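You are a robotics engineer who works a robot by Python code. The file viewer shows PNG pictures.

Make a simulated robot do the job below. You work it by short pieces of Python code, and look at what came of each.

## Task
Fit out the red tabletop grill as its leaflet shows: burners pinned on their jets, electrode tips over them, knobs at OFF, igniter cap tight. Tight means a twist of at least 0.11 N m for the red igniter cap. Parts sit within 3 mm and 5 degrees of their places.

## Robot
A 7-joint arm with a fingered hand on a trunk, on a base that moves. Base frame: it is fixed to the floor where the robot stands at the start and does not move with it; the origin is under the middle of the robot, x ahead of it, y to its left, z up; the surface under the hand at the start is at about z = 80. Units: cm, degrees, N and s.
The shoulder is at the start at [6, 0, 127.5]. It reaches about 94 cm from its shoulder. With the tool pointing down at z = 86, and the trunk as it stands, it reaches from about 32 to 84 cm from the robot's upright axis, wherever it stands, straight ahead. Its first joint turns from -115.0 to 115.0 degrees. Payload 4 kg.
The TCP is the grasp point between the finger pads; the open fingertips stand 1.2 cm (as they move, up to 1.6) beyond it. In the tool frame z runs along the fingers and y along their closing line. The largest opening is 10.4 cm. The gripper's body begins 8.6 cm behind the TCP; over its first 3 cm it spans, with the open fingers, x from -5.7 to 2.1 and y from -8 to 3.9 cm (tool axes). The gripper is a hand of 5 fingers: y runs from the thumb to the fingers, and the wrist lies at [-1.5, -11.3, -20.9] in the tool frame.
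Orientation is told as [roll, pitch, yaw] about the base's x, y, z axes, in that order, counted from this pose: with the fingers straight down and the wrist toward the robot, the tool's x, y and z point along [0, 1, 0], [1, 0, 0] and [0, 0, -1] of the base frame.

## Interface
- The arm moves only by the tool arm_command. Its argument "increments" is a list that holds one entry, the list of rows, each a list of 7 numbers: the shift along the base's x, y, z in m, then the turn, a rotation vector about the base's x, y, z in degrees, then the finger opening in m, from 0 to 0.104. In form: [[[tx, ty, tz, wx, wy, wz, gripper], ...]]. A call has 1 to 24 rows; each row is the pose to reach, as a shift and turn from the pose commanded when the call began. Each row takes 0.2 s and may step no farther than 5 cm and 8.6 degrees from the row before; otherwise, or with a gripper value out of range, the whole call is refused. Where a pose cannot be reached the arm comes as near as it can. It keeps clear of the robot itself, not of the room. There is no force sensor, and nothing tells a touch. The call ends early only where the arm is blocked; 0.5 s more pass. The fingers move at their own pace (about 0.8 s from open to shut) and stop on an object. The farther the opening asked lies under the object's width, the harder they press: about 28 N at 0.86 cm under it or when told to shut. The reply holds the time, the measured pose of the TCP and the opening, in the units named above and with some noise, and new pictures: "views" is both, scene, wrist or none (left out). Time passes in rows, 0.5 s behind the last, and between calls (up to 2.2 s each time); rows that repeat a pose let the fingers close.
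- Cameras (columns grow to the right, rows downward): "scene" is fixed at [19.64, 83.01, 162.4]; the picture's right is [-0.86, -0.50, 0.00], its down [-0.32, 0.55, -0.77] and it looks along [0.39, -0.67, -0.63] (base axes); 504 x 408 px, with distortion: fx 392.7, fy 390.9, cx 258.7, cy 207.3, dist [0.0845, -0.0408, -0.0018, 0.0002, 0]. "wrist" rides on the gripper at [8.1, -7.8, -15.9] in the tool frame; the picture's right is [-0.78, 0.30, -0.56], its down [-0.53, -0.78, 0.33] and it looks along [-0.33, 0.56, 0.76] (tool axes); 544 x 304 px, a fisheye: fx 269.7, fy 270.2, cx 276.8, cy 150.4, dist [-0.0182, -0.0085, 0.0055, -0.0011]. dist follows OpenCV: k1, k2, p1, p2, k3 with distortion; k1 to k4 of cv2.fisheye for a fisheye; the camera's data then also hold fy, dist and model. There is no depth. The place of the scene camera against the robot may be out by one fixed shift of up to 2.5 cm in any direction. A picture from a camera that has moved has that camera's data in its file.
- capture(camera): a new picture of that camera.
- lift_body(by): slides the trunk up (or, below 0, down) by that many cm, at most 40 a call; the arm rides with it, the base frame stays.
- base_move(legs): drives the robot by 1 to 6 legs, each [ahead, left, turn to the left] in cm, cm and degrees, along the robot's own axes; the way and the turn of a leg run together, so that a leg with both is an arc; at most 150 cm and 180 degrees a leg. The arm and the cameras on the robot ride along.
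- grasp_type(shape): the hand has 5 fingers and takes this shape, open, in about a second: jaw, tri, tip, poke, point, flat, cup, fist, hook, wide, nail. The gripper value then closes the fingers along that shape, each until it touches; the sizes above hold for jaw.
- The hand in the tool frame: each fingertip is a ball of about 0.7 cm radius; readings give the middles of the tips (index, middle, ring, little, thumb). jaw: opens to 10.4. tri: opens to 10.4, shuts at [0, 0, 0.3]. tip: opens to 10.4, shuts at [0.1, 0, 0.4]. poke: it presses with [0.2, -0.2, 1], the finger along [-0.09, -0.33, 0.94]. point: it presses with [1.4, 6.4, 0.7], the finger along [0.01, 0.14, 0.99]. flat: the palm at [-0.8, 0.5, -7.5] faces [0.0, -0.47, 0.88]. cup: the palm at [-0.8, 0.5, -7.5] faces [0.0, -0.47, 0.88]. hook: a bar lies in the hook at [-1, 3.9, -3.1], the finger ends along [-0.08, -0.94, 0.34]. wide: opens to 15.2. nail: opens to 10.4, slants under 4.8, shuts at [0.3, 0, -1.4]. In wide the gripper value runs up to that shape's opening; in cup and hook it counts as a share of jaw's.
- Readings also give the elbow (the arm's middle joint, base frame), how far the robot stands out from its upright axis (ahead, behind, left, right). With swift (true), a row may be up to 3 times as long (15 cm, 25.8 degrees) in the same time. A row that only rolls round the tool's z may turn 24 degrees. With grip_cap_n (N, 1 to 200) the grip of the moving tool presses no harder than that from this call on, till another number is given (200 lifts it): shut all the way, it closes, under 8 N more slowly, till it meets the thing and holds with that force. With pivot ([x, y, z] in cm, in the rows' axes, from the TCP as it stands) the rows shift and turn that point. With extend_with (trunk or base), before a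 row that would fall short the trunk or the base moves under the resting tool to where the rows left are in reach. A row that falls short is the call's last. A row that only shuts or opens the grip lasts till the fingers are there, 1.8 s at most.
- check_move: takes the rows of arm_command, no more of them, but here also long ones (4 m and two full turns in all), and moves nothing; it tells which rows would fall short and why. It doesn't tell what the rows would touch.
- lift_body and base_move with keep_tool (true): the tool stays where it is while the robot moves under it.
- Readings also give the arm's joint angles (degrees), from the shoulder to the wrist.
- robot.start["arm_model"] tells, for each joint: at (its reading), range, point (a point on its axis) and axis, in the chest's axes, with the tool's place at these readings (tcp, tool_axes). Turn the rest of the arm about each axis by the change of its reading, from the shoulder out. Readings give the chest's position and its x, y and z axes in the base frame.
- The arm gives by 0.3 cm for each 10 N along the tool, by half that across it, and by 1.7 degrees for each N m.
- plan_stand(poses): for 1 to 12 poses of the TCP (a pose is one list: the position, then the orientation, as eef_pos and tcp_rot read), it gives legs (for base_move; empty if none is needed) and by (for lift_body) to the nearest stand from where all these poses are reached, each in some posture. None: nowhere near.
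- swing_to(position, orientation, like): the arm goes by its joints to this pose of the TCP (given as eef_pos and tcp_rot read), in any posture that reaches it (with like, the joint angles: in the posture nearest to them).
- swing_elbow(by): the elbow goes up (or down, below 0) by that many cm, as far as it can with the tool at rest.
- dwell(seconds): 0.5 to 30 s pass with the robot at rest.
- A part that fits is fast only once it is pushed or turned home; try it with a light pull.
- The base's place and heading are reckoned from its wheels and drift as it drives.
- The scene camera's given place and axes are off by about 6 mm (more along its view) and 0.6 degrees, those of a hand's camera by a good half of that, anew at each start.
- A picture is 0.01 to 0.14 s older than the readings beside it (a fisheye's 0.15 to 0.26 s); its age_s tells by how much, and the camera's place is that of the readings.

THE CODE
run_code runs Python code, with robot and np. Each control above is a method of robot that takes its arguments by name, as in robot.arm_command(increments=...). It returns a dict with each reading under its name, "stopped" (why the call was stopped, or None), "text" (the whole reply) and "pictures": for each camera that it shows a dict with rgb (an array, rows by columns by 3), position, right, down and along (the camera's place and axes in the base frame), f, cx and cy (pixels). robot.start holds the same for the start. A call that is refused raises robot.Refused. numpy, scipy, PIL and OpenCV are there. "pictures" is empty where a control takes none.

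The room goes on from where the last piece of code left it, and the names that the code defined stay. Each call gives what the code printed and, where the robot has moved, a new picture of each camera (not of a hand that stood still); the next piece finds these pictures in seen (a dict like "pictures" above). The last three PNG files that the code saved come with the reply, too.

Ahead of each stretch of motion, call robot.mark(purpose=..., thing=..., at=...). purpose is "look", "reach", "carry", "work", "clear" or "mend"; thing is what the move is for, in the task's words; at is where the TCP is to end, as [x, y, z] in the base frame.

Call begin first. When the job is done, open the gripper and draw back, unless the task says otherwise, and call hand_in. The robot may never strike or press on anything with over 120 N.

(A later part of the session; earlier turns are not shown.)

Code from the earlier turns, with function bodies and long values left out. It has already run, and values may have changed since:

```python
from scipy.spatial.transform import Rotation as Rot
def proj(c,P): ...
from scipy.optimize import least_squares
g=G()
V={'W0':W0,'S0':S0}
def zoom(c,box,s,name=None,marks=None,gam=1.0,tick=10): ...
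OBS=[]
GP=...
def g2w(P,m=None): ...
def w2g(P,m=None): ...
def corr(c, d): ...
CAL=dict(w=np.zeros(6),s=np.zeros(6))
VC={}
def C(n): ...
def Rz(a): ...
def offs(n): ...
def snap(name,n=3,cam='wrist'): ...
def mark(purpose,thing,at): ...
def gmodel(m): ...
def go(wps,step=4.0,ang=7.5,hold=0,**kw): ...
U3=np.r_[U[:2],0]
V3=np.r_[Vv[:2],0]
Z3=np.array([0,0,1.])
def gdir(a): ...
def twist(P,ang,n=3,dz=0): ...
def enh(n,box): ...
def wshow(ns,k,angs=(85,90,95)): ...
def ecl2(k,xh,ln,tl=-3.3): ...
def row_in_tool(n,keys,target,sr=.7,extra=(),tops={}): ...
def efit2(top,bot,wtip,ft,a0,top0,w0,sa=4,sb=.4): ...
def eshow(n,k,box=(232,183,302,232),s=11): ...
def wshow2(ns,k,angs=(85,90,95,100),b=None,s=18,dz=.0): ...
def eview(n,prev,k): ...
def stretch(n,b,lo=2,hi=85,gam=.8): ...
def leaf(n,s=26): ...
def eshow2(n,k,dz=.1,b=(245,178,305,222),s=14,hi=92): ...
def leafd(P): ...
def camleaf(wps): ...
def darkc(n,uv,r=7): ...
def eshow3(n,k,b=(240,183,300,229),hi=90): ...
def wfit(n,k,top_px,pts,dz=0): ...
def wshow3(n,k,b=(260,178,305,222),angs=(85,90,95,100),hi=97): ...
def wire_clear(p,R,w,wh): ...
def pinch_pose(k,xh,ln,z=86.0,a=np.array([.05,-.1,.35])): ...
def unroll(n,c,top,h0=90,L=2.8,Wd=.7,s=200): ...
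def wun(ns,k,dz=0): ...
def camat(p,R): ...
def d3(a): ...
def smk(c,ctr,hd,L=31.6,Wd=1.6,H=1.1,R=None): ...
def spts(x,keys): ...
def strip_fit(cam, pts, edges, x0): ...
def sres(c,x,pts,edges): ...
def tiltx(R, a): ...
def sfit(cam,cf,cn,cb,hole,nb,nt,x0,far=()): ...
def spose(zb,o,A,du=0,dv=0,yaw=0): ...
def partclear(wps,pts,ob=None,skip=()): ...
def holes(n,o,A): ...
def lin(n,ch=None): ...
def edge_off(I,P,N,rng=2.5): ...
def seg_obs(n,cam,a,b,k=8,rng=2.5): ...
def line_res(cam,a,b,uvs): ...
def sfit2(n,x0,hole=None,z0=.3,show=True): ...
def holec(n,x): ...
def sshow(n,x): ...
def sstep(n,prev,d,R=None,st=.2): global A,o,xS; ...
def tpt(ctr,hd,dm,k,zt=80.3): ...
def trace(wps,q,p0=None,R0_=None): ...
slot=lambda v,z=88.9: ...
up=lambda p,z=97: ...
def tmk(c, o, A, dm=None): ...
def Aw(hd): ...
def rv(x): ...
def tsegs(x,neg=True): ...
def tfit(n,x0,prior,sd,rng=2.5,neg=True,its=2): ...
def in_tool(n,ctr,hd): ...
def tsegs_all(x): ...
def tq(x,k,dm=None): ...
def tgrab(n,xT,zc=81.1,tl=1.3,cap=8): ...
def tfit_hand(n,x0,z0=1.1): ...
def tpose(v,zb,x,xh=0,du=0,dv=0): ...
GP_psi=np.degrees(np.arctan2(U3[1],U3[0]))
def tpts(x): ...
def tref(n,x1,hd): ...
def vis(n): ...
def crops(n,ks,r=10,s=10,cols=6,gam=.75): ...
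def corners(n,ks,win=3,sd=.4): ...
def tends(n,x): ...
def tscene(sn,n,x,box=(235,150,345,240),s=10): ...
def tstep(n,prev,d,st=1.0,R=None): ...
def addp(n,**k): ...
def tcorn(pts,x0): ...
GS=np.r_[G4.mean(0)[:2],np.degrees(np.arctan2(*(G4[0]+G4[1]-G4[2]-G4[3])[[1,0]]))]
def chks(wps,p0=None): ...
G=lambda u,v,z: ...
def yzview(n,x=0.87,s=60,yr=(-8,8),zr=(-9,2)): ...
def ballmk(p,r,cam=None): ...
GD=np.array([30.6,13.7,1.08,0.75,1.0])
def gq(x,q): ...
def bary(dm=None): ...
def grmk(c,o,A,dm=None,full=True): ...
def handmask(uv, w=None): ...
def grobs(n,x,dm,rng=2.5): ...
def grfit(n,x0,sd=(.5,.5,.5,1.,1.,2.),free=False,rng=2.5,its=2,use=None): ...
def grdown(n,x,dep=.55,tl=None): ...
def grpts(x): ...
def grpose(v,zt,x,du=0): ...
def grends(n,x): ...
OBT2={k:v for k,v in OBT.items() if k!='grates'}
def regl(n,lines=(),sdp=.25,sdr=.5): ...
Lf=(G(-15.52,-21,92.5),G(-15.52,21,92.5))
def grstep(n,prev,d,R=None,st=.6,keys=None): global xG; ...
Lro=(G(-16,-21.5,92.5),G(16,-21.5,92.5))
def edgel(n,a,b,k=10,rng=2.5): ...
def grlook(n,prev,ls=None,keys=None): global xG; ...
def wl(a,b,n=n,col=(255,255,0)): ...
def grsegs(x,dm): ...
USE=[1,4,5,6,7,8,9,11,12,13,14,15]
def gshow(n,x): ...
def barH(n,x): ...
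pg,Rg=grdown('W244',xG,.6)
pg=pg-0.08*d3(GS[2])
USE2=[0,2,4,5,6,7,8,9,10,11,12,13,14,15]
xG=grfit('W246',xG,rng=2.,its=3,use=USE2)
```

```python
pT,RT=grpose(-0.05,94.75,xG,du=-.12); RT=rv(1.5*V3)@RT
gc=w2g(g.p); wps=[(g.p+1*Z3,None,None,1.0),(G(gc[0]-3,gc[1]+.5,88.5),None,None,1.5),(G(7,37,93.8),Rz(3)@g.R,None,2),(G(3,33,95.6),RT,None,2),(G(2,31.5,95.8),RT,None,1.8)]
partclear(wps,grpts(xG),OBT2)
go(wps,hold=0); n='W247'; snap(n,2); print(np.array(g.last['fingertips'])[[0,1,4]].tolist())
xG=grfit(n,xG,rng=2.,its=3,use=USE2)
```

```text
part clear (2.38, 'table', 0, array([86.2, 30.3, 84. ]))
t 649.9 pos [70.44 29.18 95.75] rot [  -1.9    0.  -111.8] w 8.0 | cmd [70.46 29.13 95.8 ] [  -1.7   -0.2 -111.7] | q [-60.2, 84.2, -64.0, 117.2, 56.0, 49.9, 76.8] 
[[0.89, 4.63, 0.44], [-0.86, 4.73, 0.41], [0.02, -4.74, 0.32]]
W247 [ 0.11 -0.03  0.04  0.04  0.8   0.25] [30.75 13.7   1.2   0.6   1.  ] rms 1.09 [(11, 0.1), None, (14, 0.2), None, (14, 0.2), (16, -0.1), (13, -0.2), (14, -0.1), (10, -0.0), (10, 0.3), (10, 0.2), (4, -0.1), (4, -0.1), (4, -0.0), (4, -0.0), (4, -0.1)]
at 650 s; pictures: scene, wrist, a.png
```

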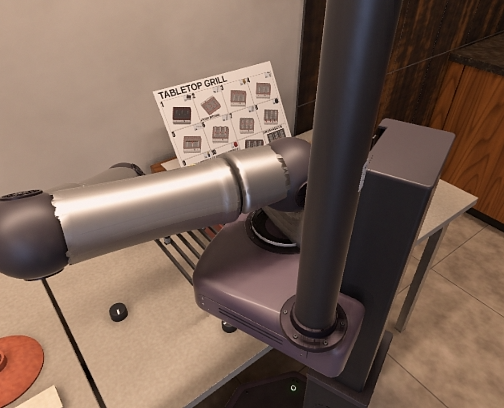

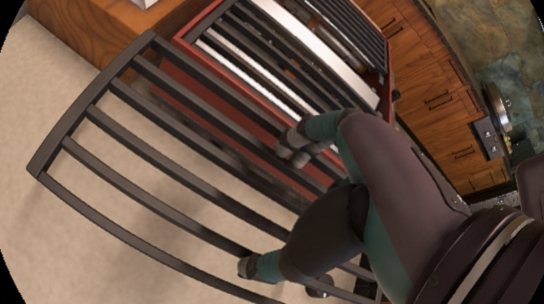

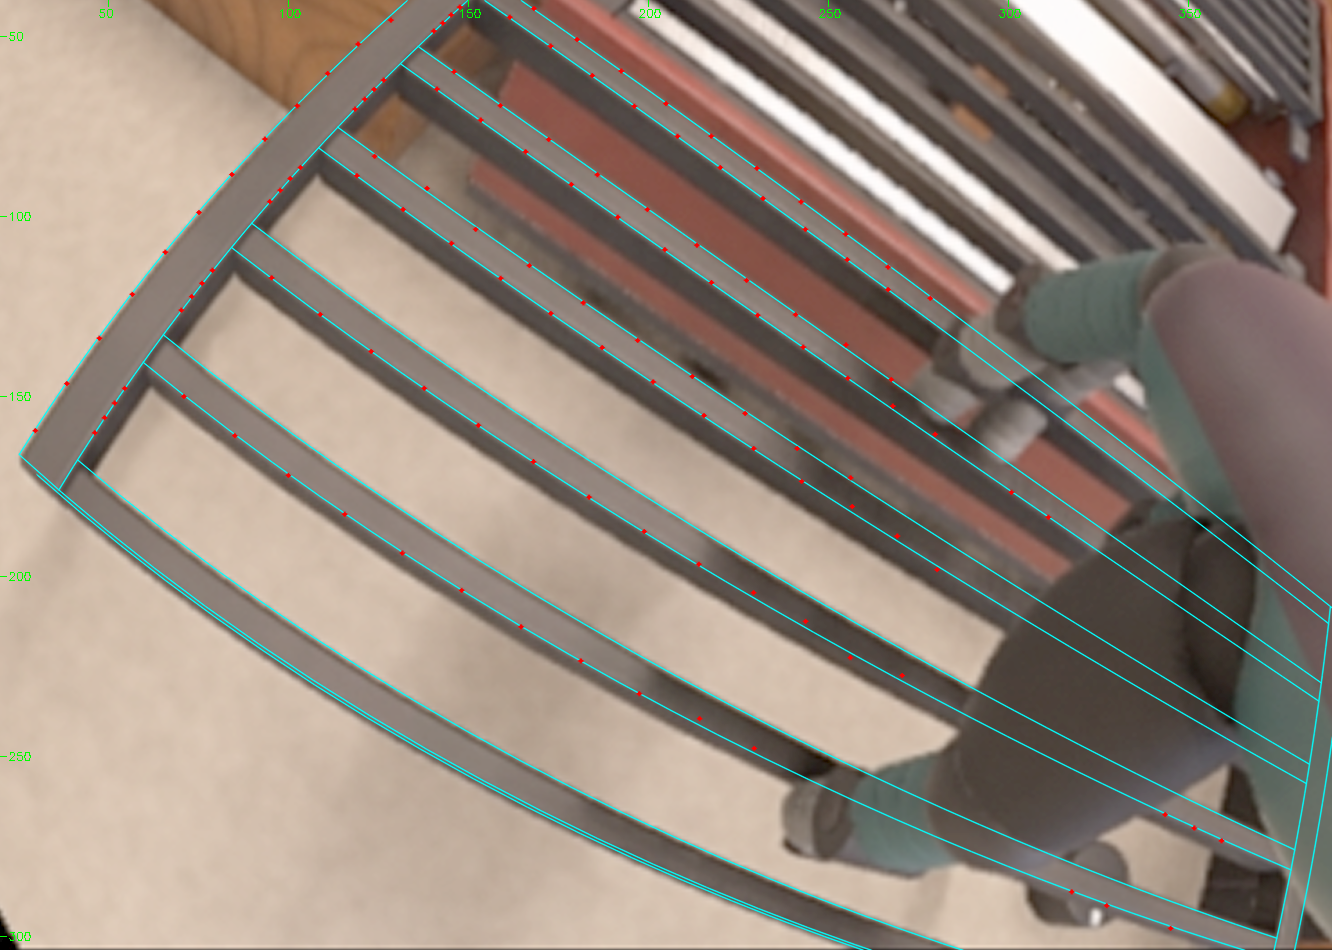

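```python
pT,RT=grpose(-0.05,94.7,xG,du=-.12); RT=rv(1.5*V3)@RT
wps=[(G(1,29,95.7),RT,None,1.4),(G(0,21,95.3),RT,None,2.4),(G(-.2,3,95.0),RT,None,2.6),(pT,RT,None,1.1)]
partclear(wps,grpts(xG),OBT2)
go(wps,hold=1); n='W248'; snap(n,2); print(np.array(g.last['fingertips'])[[0,1,4]].tolist())
xG=grfit(n,xG,rng=2.,its=3,use=USE)
LSM=[(G(15,-21.5,92.5),G(-14,-21.5,92.5),14),(G(16.05,9,92.5),G(16.05,-14,92.5),16),(G(15.52,-8,92.5),G(15.52,-14,92.5),5)]
regl(n,[edgel(n,*l) for l in LSM]); grends(n,xG); gshow(n,xG)
```

```text
part clear (0.86, 'back', 17, array([56.6,  0.6, 94.7]))
t 654.8 pos [56.67  0.66 94.63] rot [  -2.6   -0.1 -111.8] w 8.02 | cmd [56.64  0.64 94.75] [  -2.3   -0.  -111.6] | q [0.5, 75.1, -54.5, 120.6, 101.4, 15.2, -13.1] 
[[0.89, 4.63, 0.44], [-0.93, 4.62, 0.38], [0.02, -4.74, 0.32]]
W248 [ 0.09 -0.08  0.05  0.35  0.45  0.21] [30.75 13.7   1.2   0.6   1.  ] rms 0.78 [None, (7, 0.0), None, None, (15, 0.0), (16, -0.0), (13, -0.1), (14, -0.0), (10, 0.1), (10, 0.3), None, (4, 0.1), (4, 0.0), (4, 0.0), (4, -0.0), (4, -0.1)]
Traceback (most recent call last):
  File "code372", line 7, in <module>
    regl(n,[edgel(n,*l) for l in LSM]); grends(n,xG); gshow(n,xG)
    ~~~~^^^^^^^^^^^^^^^^^^^^^^^^^^^^^^
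  File "code350", line 7, in regl
    r=least_squares(f,VC[n],loss='soft_l1',f_scale=2); VC[n]=r.x; c=C(n); e=proj(c,P)-U_; dp,dR=offs(n)
  File "code350", line 6, in f
    c=corr(base,x); return np.r_[((proj(c,P)-U_)/S).ravel(),np.concatenate([line_res(c,a,b,uv)/.5 for a,b,uv in lines]+[[]]),x/([sdp]*3+[sdr]*3)]
                                   ~~~~^^^^^
  File "code2", line 20, in proj
    return np.stack([u,v],-1).reshape(sh+(2,))
           ~~~~~~~~~~~~~~~~~~~~~~~~~~^^^^^^^^^
ValueError: cannot reshape array of size 0 into shape (2,)
at 655 s; pictures: scene, wrist, a.png
```

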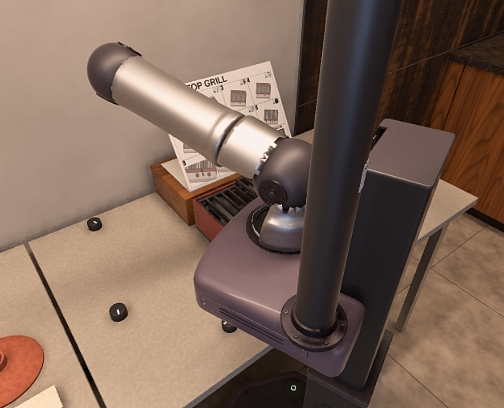

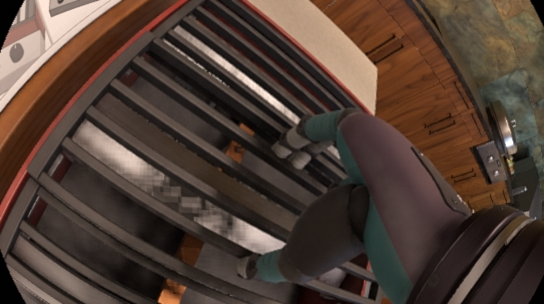

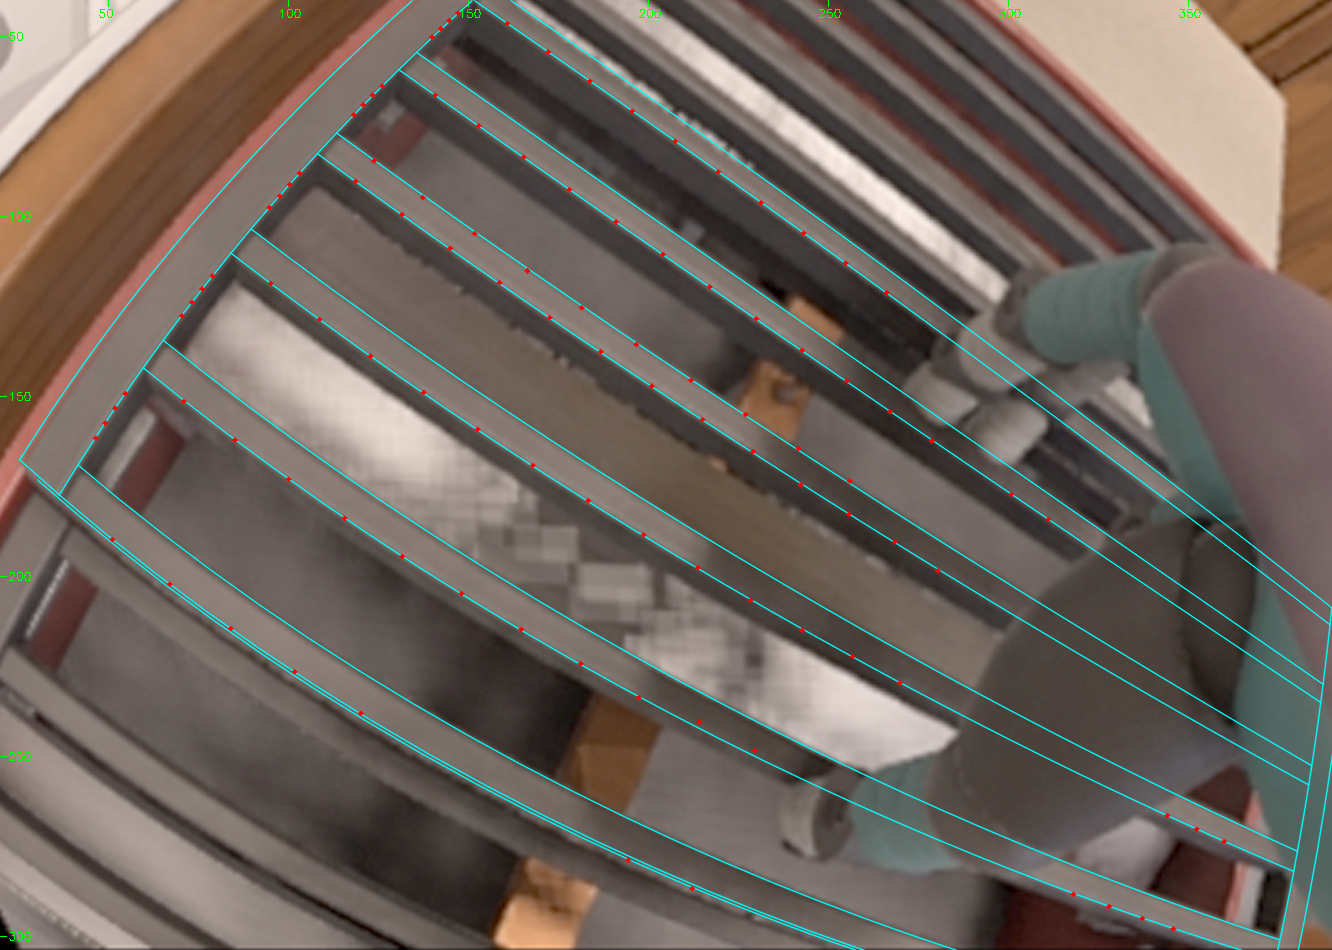

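```python
def regl(n,lines=(),sdp=.25,sdr=.5):
    gm_=gmodel(GP); base=corr(V[n],CAL['w']); VC.setdefault(n,np.zeros(6))
    ob=[o for o in OBS if o[0]==n and o[1] in gm_]
    pe=lambda c:np.array([proj(c,g2w(gm_[o[1]]))-o[2] for o in ob]).reshape(-1,2); S=np.array([o[3] for o in ob]).reshape(-1,1)
    def f(x):
        c=corr(base,x); return np.r_[(pe(c)/S).ravel(),np.concatenate([line_res(c,a,b,uv)/.5 for a,b,uv in lines]+[[]]),x/([sdp]*3+[sdr]*3)]
    r=least_squares(f,VC[n],loss='soft_l1',f_scale=2); VC[n]=r.x; c=C(n); e=pe(c); dp,dR=offs(n)
    print(n,'reg',r.x.round(2),'res',{ob[i][1]:e[i].round(1).tolist() for i in range(len(e))},[(len(uv),float(np.median(line_res(c,a,b,uv)).round(1)),float(np.std(line_res(c,a,b,uv)).round(1))) for a,b,uv in lines if len(uv)],'offs',dp.round(2),Rot.from_matrix(dR).as_rotvec(degrees=True).round(2))
n='W248'; VC[n]=np.zeros(6)
regl(n,[edgel(n,*l) for l in LSM]+[Lf+(np.array([(364.0,281),(361.2,295)]),)]); grends(n,xG); gshow(n,xG)
GL=(G(0,13.9,92.05),Aw(GP_psi-.33)); GRr=(G(0.03,-14.02,92.05),Aw(GP_psi+.1))
zoom(V[n],(0,0,400,304),3.3,'a.png',gam=.6,tick=20,marks=grmk(C(n),*GL)+grmk(C(n),*GRr));
```

```text
W248 reg [-0.03  0.1   0.06 -0.15 -0.18  0.11] res {} [(9, -0.1, 0.8), (15, 0.0, 0.1), (4, 0.0, 0.6), (2, -0.0, 0.2)] offs [ 0.09 -0.08  0.12] [-0.2 -0.2  0.2]
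bottom corners BL BR FR FL [[15.08, 6.86, 92.85], [15.03, -6.84, 92.75], [-15.7, -6.75, 93.88], [-15.65, 6.95, 93.98]] ctr [-0.31  0.05 93.36] yaw -0.17
at 655 s; pictures: b.png, c.png, a.png
```

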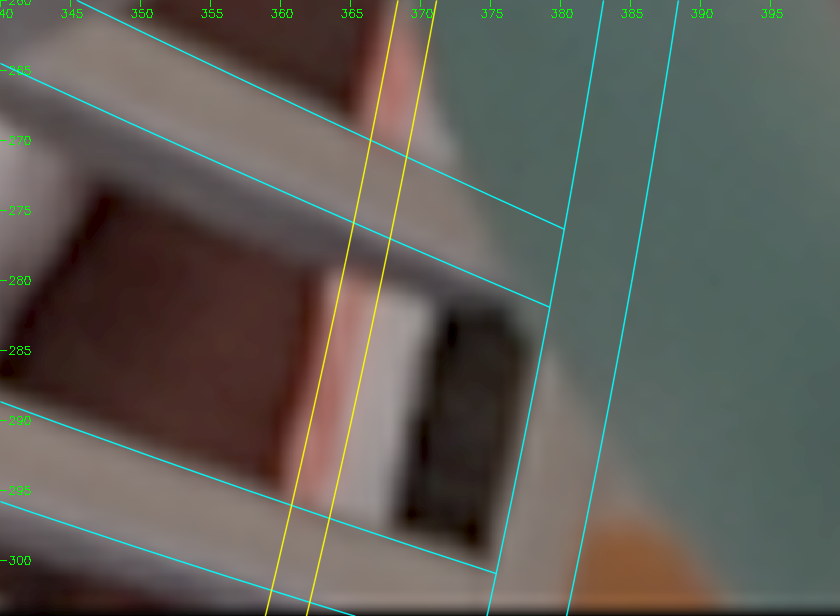

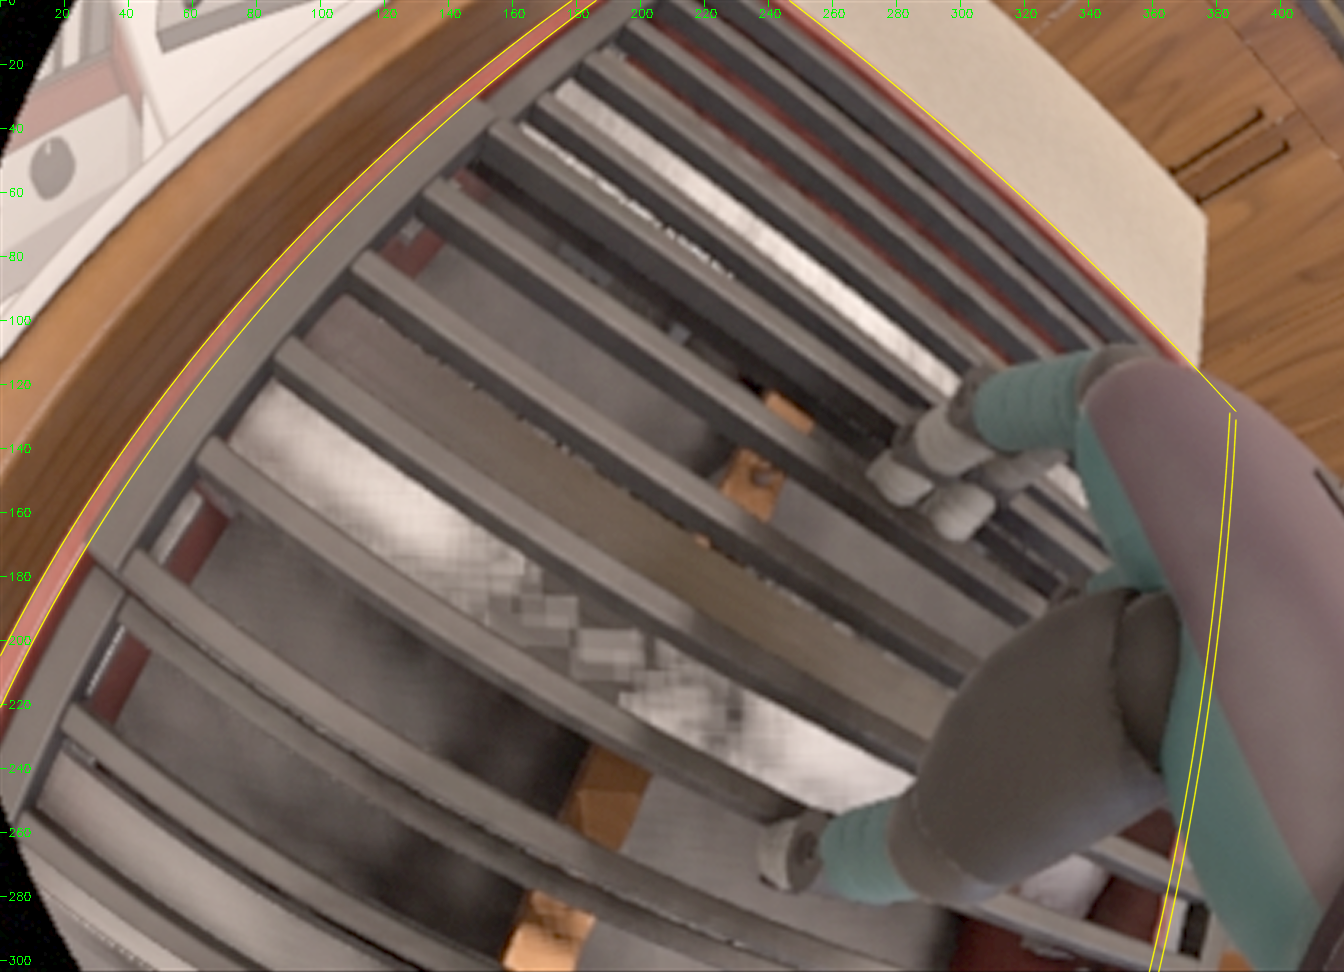

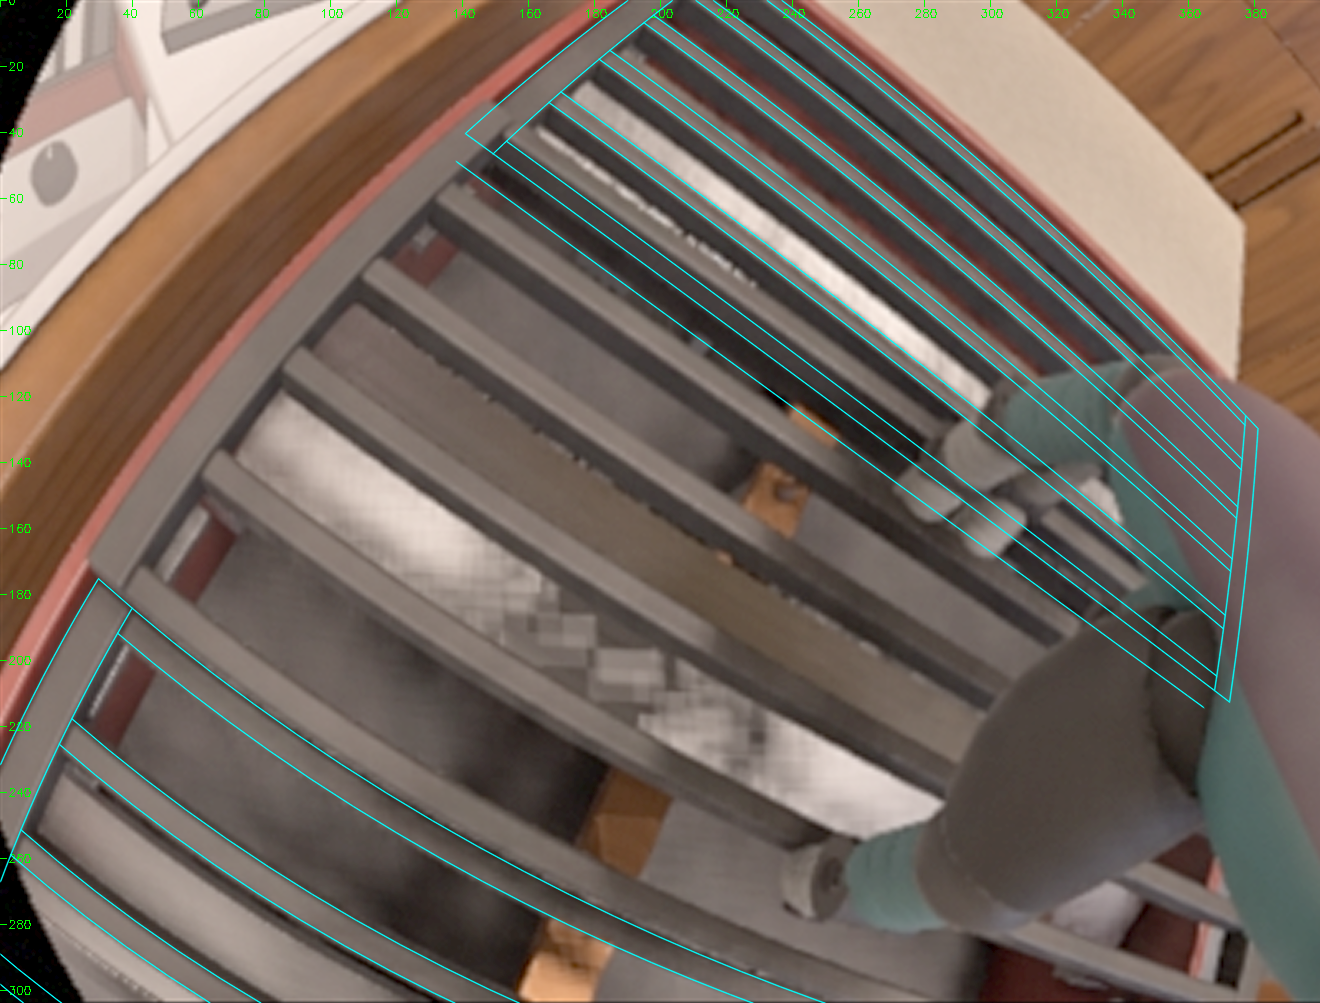

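```python
R1=rv(.05*Z3-.3*U3)@g.R; p0=g.p.copy()-0.13*V3; R2=rv(-1.6*V3)@R1
go([(p0-0.15*Z3+.1*U3,R1,None,.3),(p0-0.7*Z3+.15*U3,R1,None,.35),(p0-0.75*Z3+.35*U3,R1,None,.25),(p0-1.65*Z3+.35*U3,R2,None,.3)],hold=1)
n='W249'; snap(n,2); VC[n]=VC['W248'].copy(); print(np.array(g.last['fingertips'])[[0,1,4]].tolist())
xG=grfit(n,xG,rng=2.5,its=3,use=USE)
def barl(n,gr,i,x0,x1,s=-1,k=8):
    o,A=gr; y=bary()[i]+s*GD[3]/2; return edgel(n,o+A@np.array([x0,y,0]),o+A@np.array([x1,y,0]),k,1.5)
regl(n,[edgel(n,*l) for l in LSM]+[barl(n,GL,4,13,6),barl(n,GRr,2,13,0),barl(n,GRr,3,13,0)]); grends(n,xG); gshow(n,xG)
```

```text
t 656.8 pos [56.89  0.3  93.04] rot [  -1.1   -0.4 -111.9] w 8.02 | cmd [56.92  0.39 93.1 ] [  -0.7   -0.3 -111.5] | q [-0.6, 80.1, -54.9, 119.8, 111.3, 17.9, -17.9] 
[[0.89, 4.63, 0.44], [-0.93, 4.62, 0.38], [0.02, -4.74, 0.32]]
W249 [ 0.08 -0.09  0.05  0.39  0.71  0.23] [30.75 13.7   1.2   0.6   1.  ] rms 0.8 [None, (12, -0.0), None, None, (14, -0.0), (16, -0.1), (13, -0.1), (14, -0.0), (10, 0.0), (10, 0.4), None, (4, 0.1), (4, 0.1), (4, 0.0), (4, -0.0), (4, -0.1)]
W249 reg [-0.11  0.3  -0.16  0.09  0.23  0.23] res {} [(10, 0.1, 0.1), (14, 0.0, 0.1), (3, -0.1, 0.1), (8, -0.0, 0.2), (3, -0.4, 0.1)] offs [-0.   -0.47  0.  ] [ 0.09 -0.58  0.42]
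bottom corners BL BR FR FL [[15.42, 7.05, 91.68], [15.34, -6.65, 91.74], [-15.41, -6.45, 92.0], [-15.32, 7.25, 91.94]] ctr [ 0.01  0.3  91.84] yaw -0.37
at 657 s; pictures: scene, wrist, a.png, b.png, c.png
```

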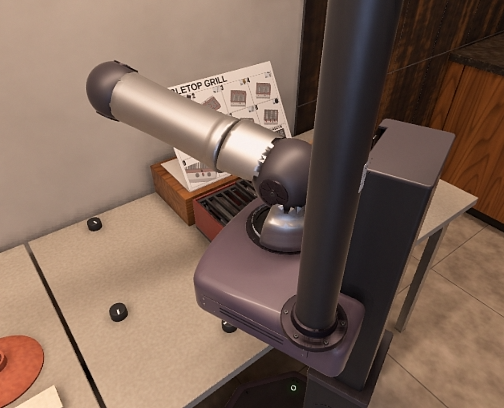

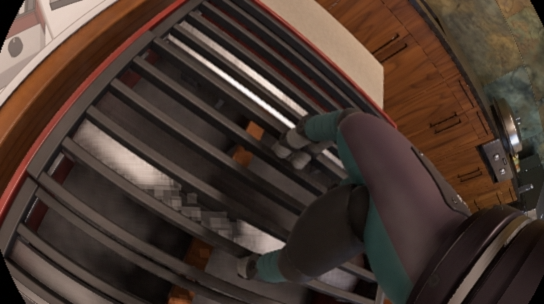

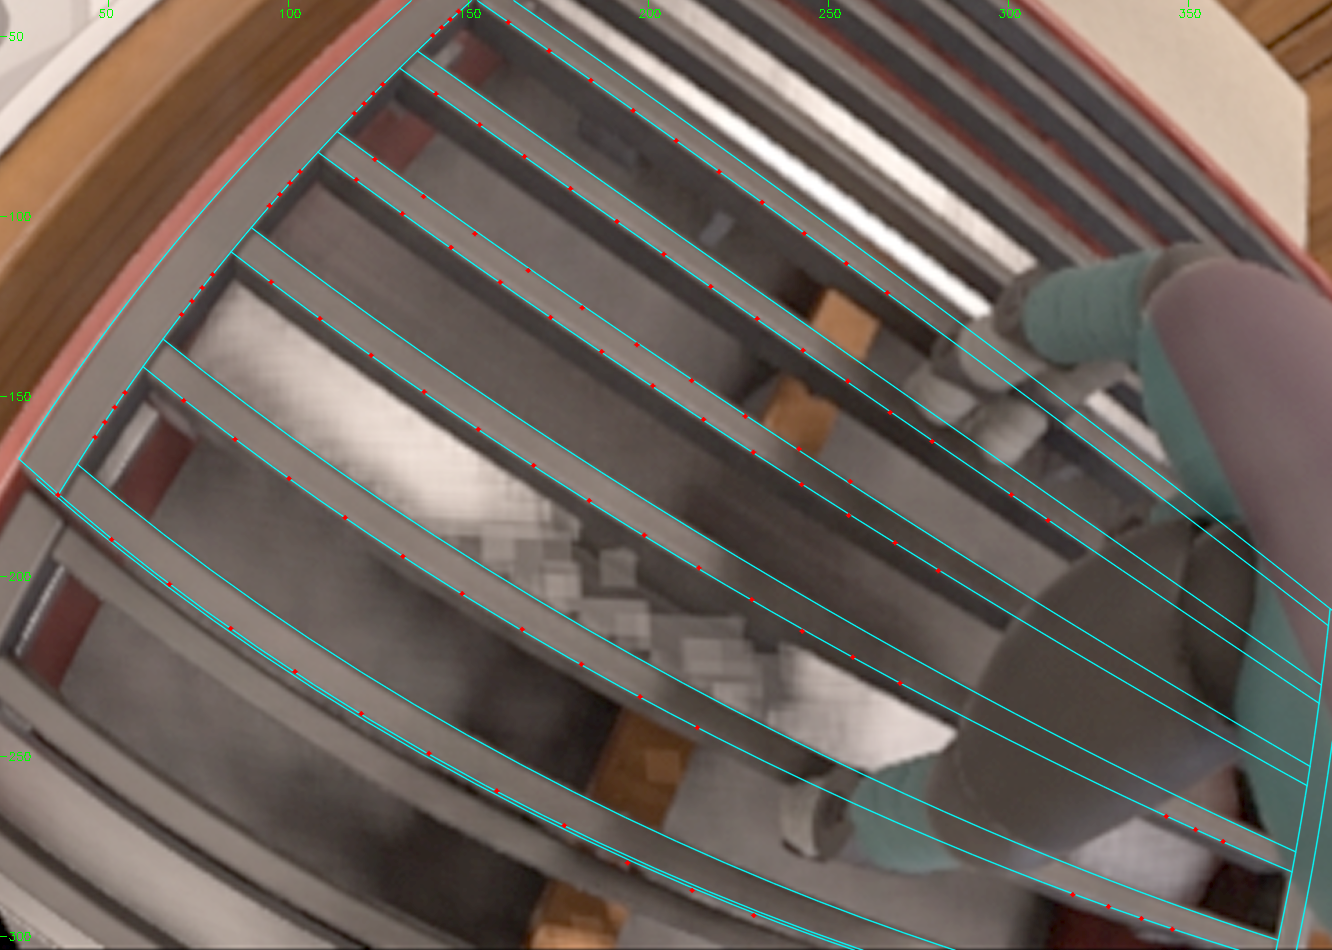

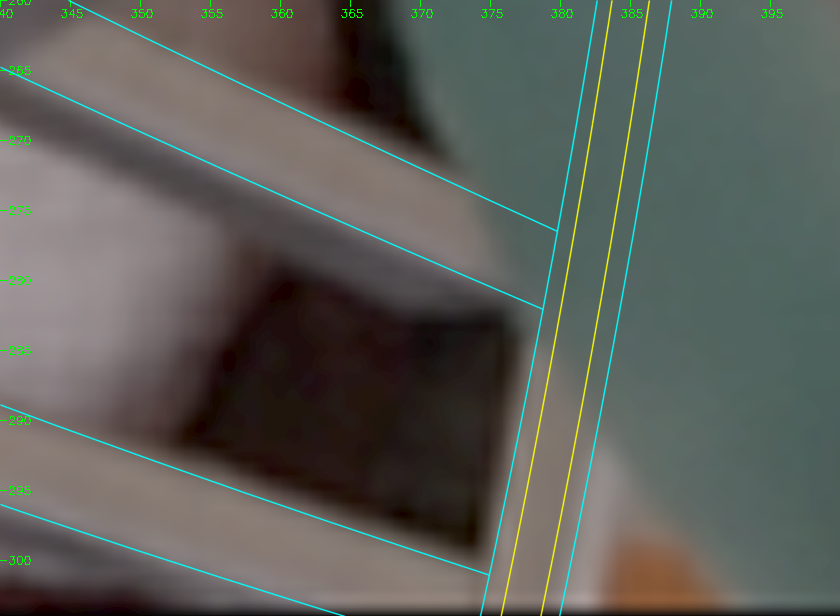

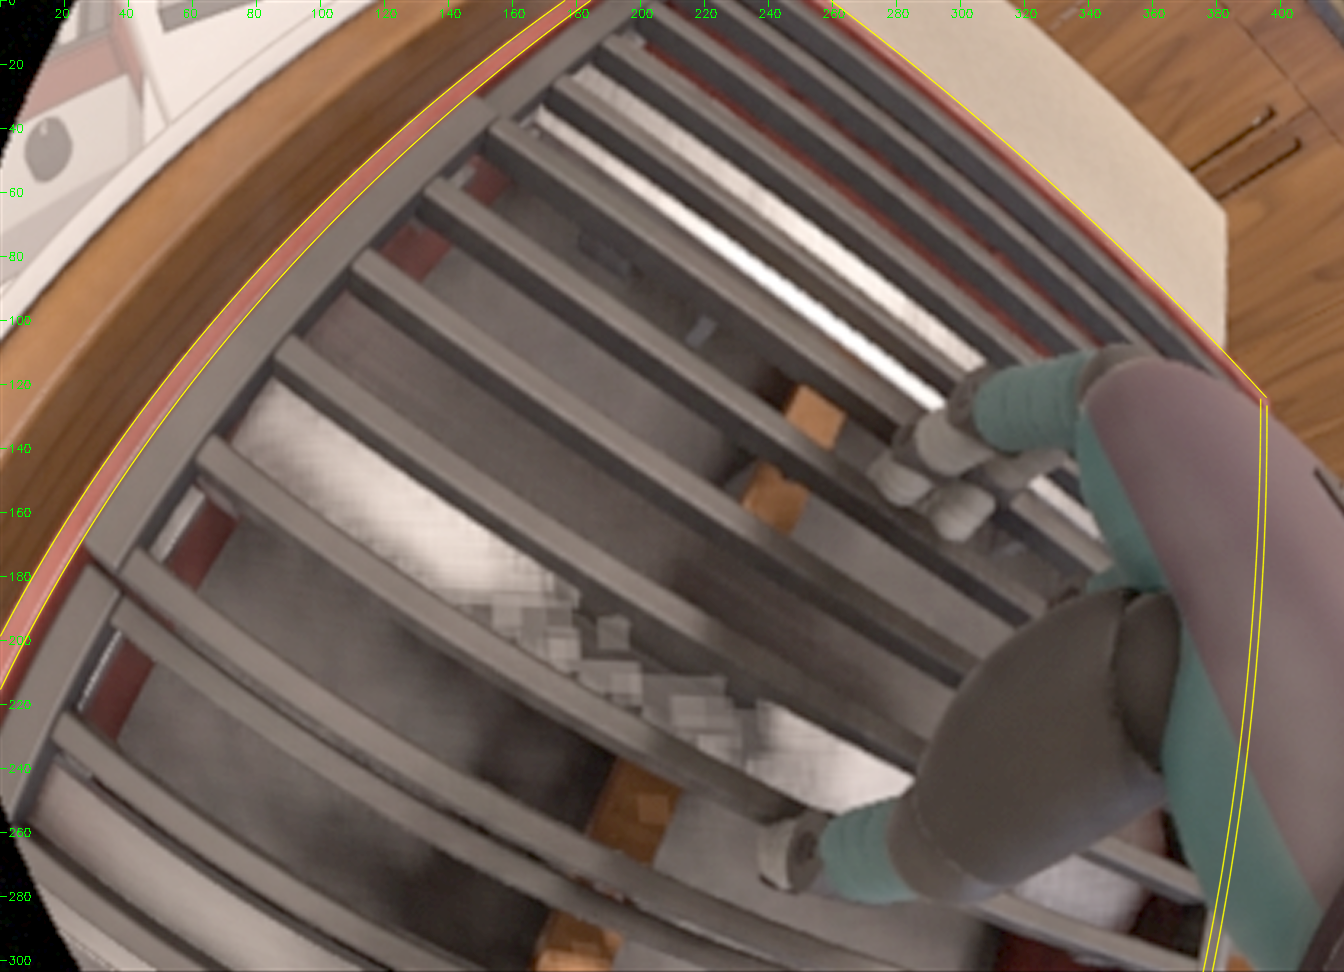

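```python
n='W249'; VC[n]=VC['W248'].copy()
regl(n,[edgel(n,*l) for l in LSM]); grends(n,xG)
zoom(V[n],(0,130,200,304),6,'a.png',gam=.6,tick=20,marks=grmk(C(n),*GL));
zoom(V[n],(130,0,400,170),5,'b.png',gam=.6,tick=20,marks=grmk(C(n),*GRr)+[(proj(C(n),np.linspace(*Lro,100)),(255,255,0))]);
```

```text
W249 reg [ 0.02  0.04  0.03 -0.04 -0.03  0.06] res {} [(10, 0.0, 0.1), (14, 0.0, 0.1), (3, -0.1, 0.1)] offs [ 0.1  -0.2   0.03] [-0.16 -0.41  0.29]
bottom corners BL BR FR FL [[15.41, 6.81, 91.7], [15.36, -6.89, 91.68], [-15.39, -6.76, 91.92], [-15.33, 6.94, 91.93]] ctr [ 0.01  0.03 91.81] yaw -0.23
at 657 s; pictures: a.png, b.png
```

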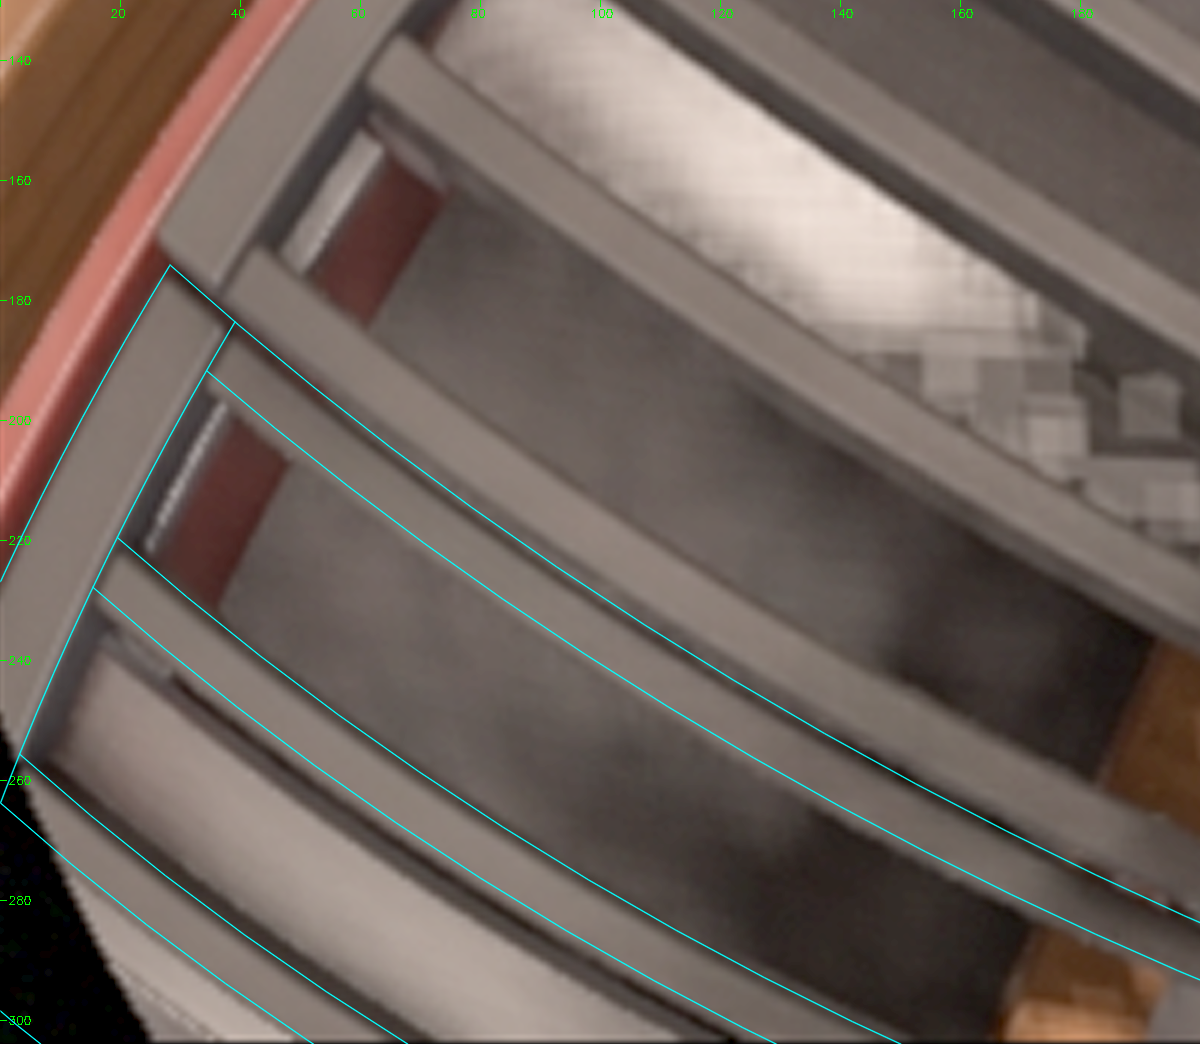

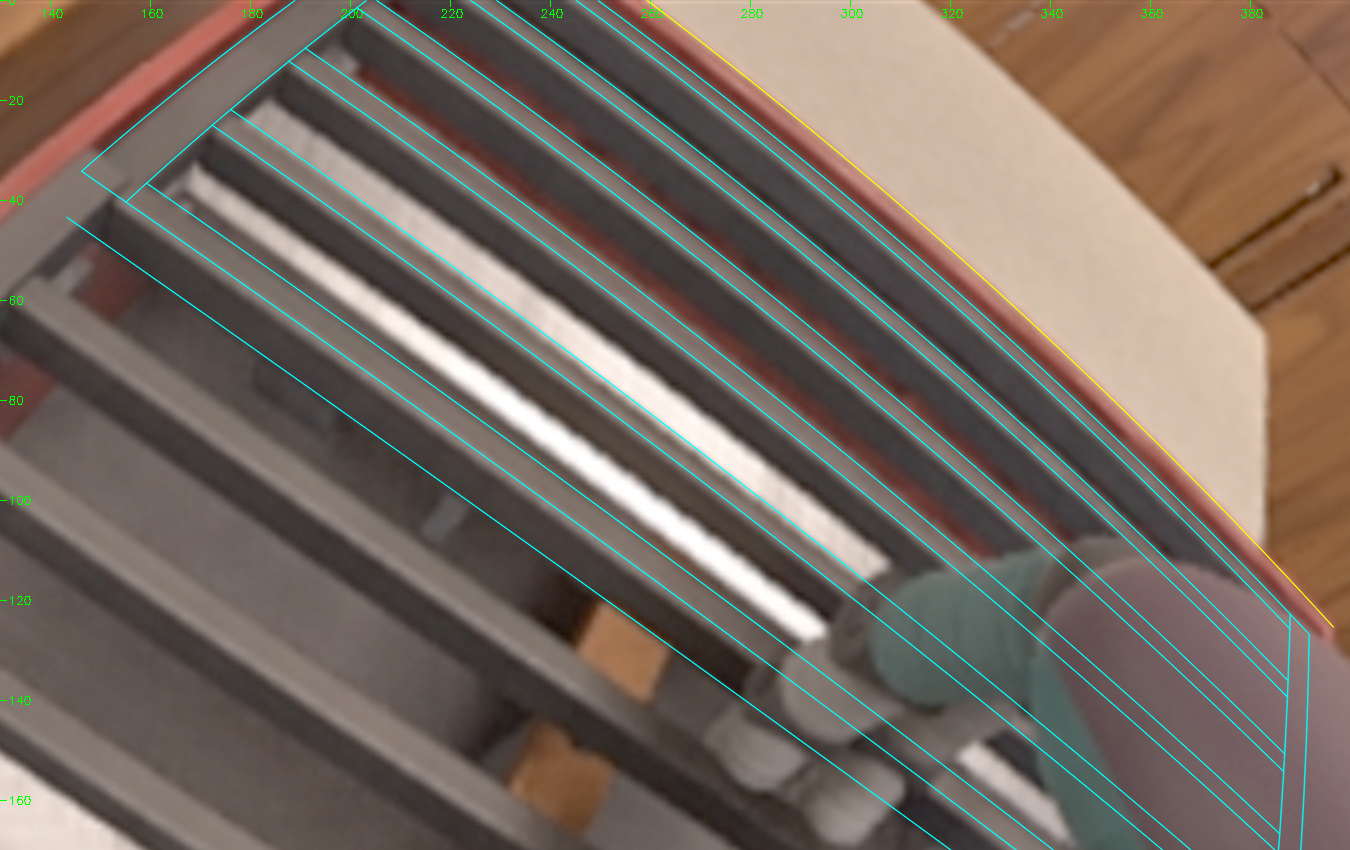

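```python
R1=rv(.15*Z3-.3*V3)@g.R
go([(g.p-0.3*Z3-.03*V3,R1,None,.3),(g.p-1.15*Z3-.03*V3,R1,None,.3)],hold=1)
n='W250'; snap(n,2); VC[n]=VC['W249'].copy(); print(np.array(g.last['fingertips'])[[0,1,4]].tolist())
xG=grfit(n,xG,rng=2.,its=3,use=USE); regl(n,[edgel(n,*l) for l in LSM]); grends(n,xG); gshow(n,xG)
```

```text
t 658.8 pos [56.93  0.31 92.14] rot [  -0.4   -0.5 -111.4] w 7.79 | cmd [56.91  0.36 91.95] [  -0.4   -0.3 -111.4] | q [-1.5, 83.5, -55.3, 119.4, 116.5, 20.0, -20.1] 
[[0.89, 4.63, 0.44], [-0.89, 4.72, 0.4], [0.02, -4.74, 0.32]]
W250 [ 0.06 -0.07  0.02  0.25  0.23  0.04] [30.75 13.7   1.2   0.6   1.  ] rms 0.8 [None, (12, -0.0), None, None, (15, 0.1), (15, -0.1), (13, -0.1), (14, -0.1), (10, 0.1), (10, 0.4), None, (4, 0.1), (4, 0.0), (4, -0.0), (4, -0.0), (4, -0.1)]
W250 reg [-0.08  0.04  0.01 -0.22 -0.08 -0.17] res {} [(10, -0.1, 1.0), (12, 0.1, 0.2), (3, -0.1, 0.0)] offs [ 0.15 -0.25 -0.15] [-0.11 -0.25 -0.05]
bottom corners BL BR FR FL [[15.26, 6.97, 90.75], [15.36, -6.73, 90.77], [-15.38, -6.97, 91.01], [-15.49, 6.73, 90.99]] ctr [-0.06  0.   90.88] yaw 0.45
at 659 s; pictures: scene, wrist, a.png, b.png, c.png
```

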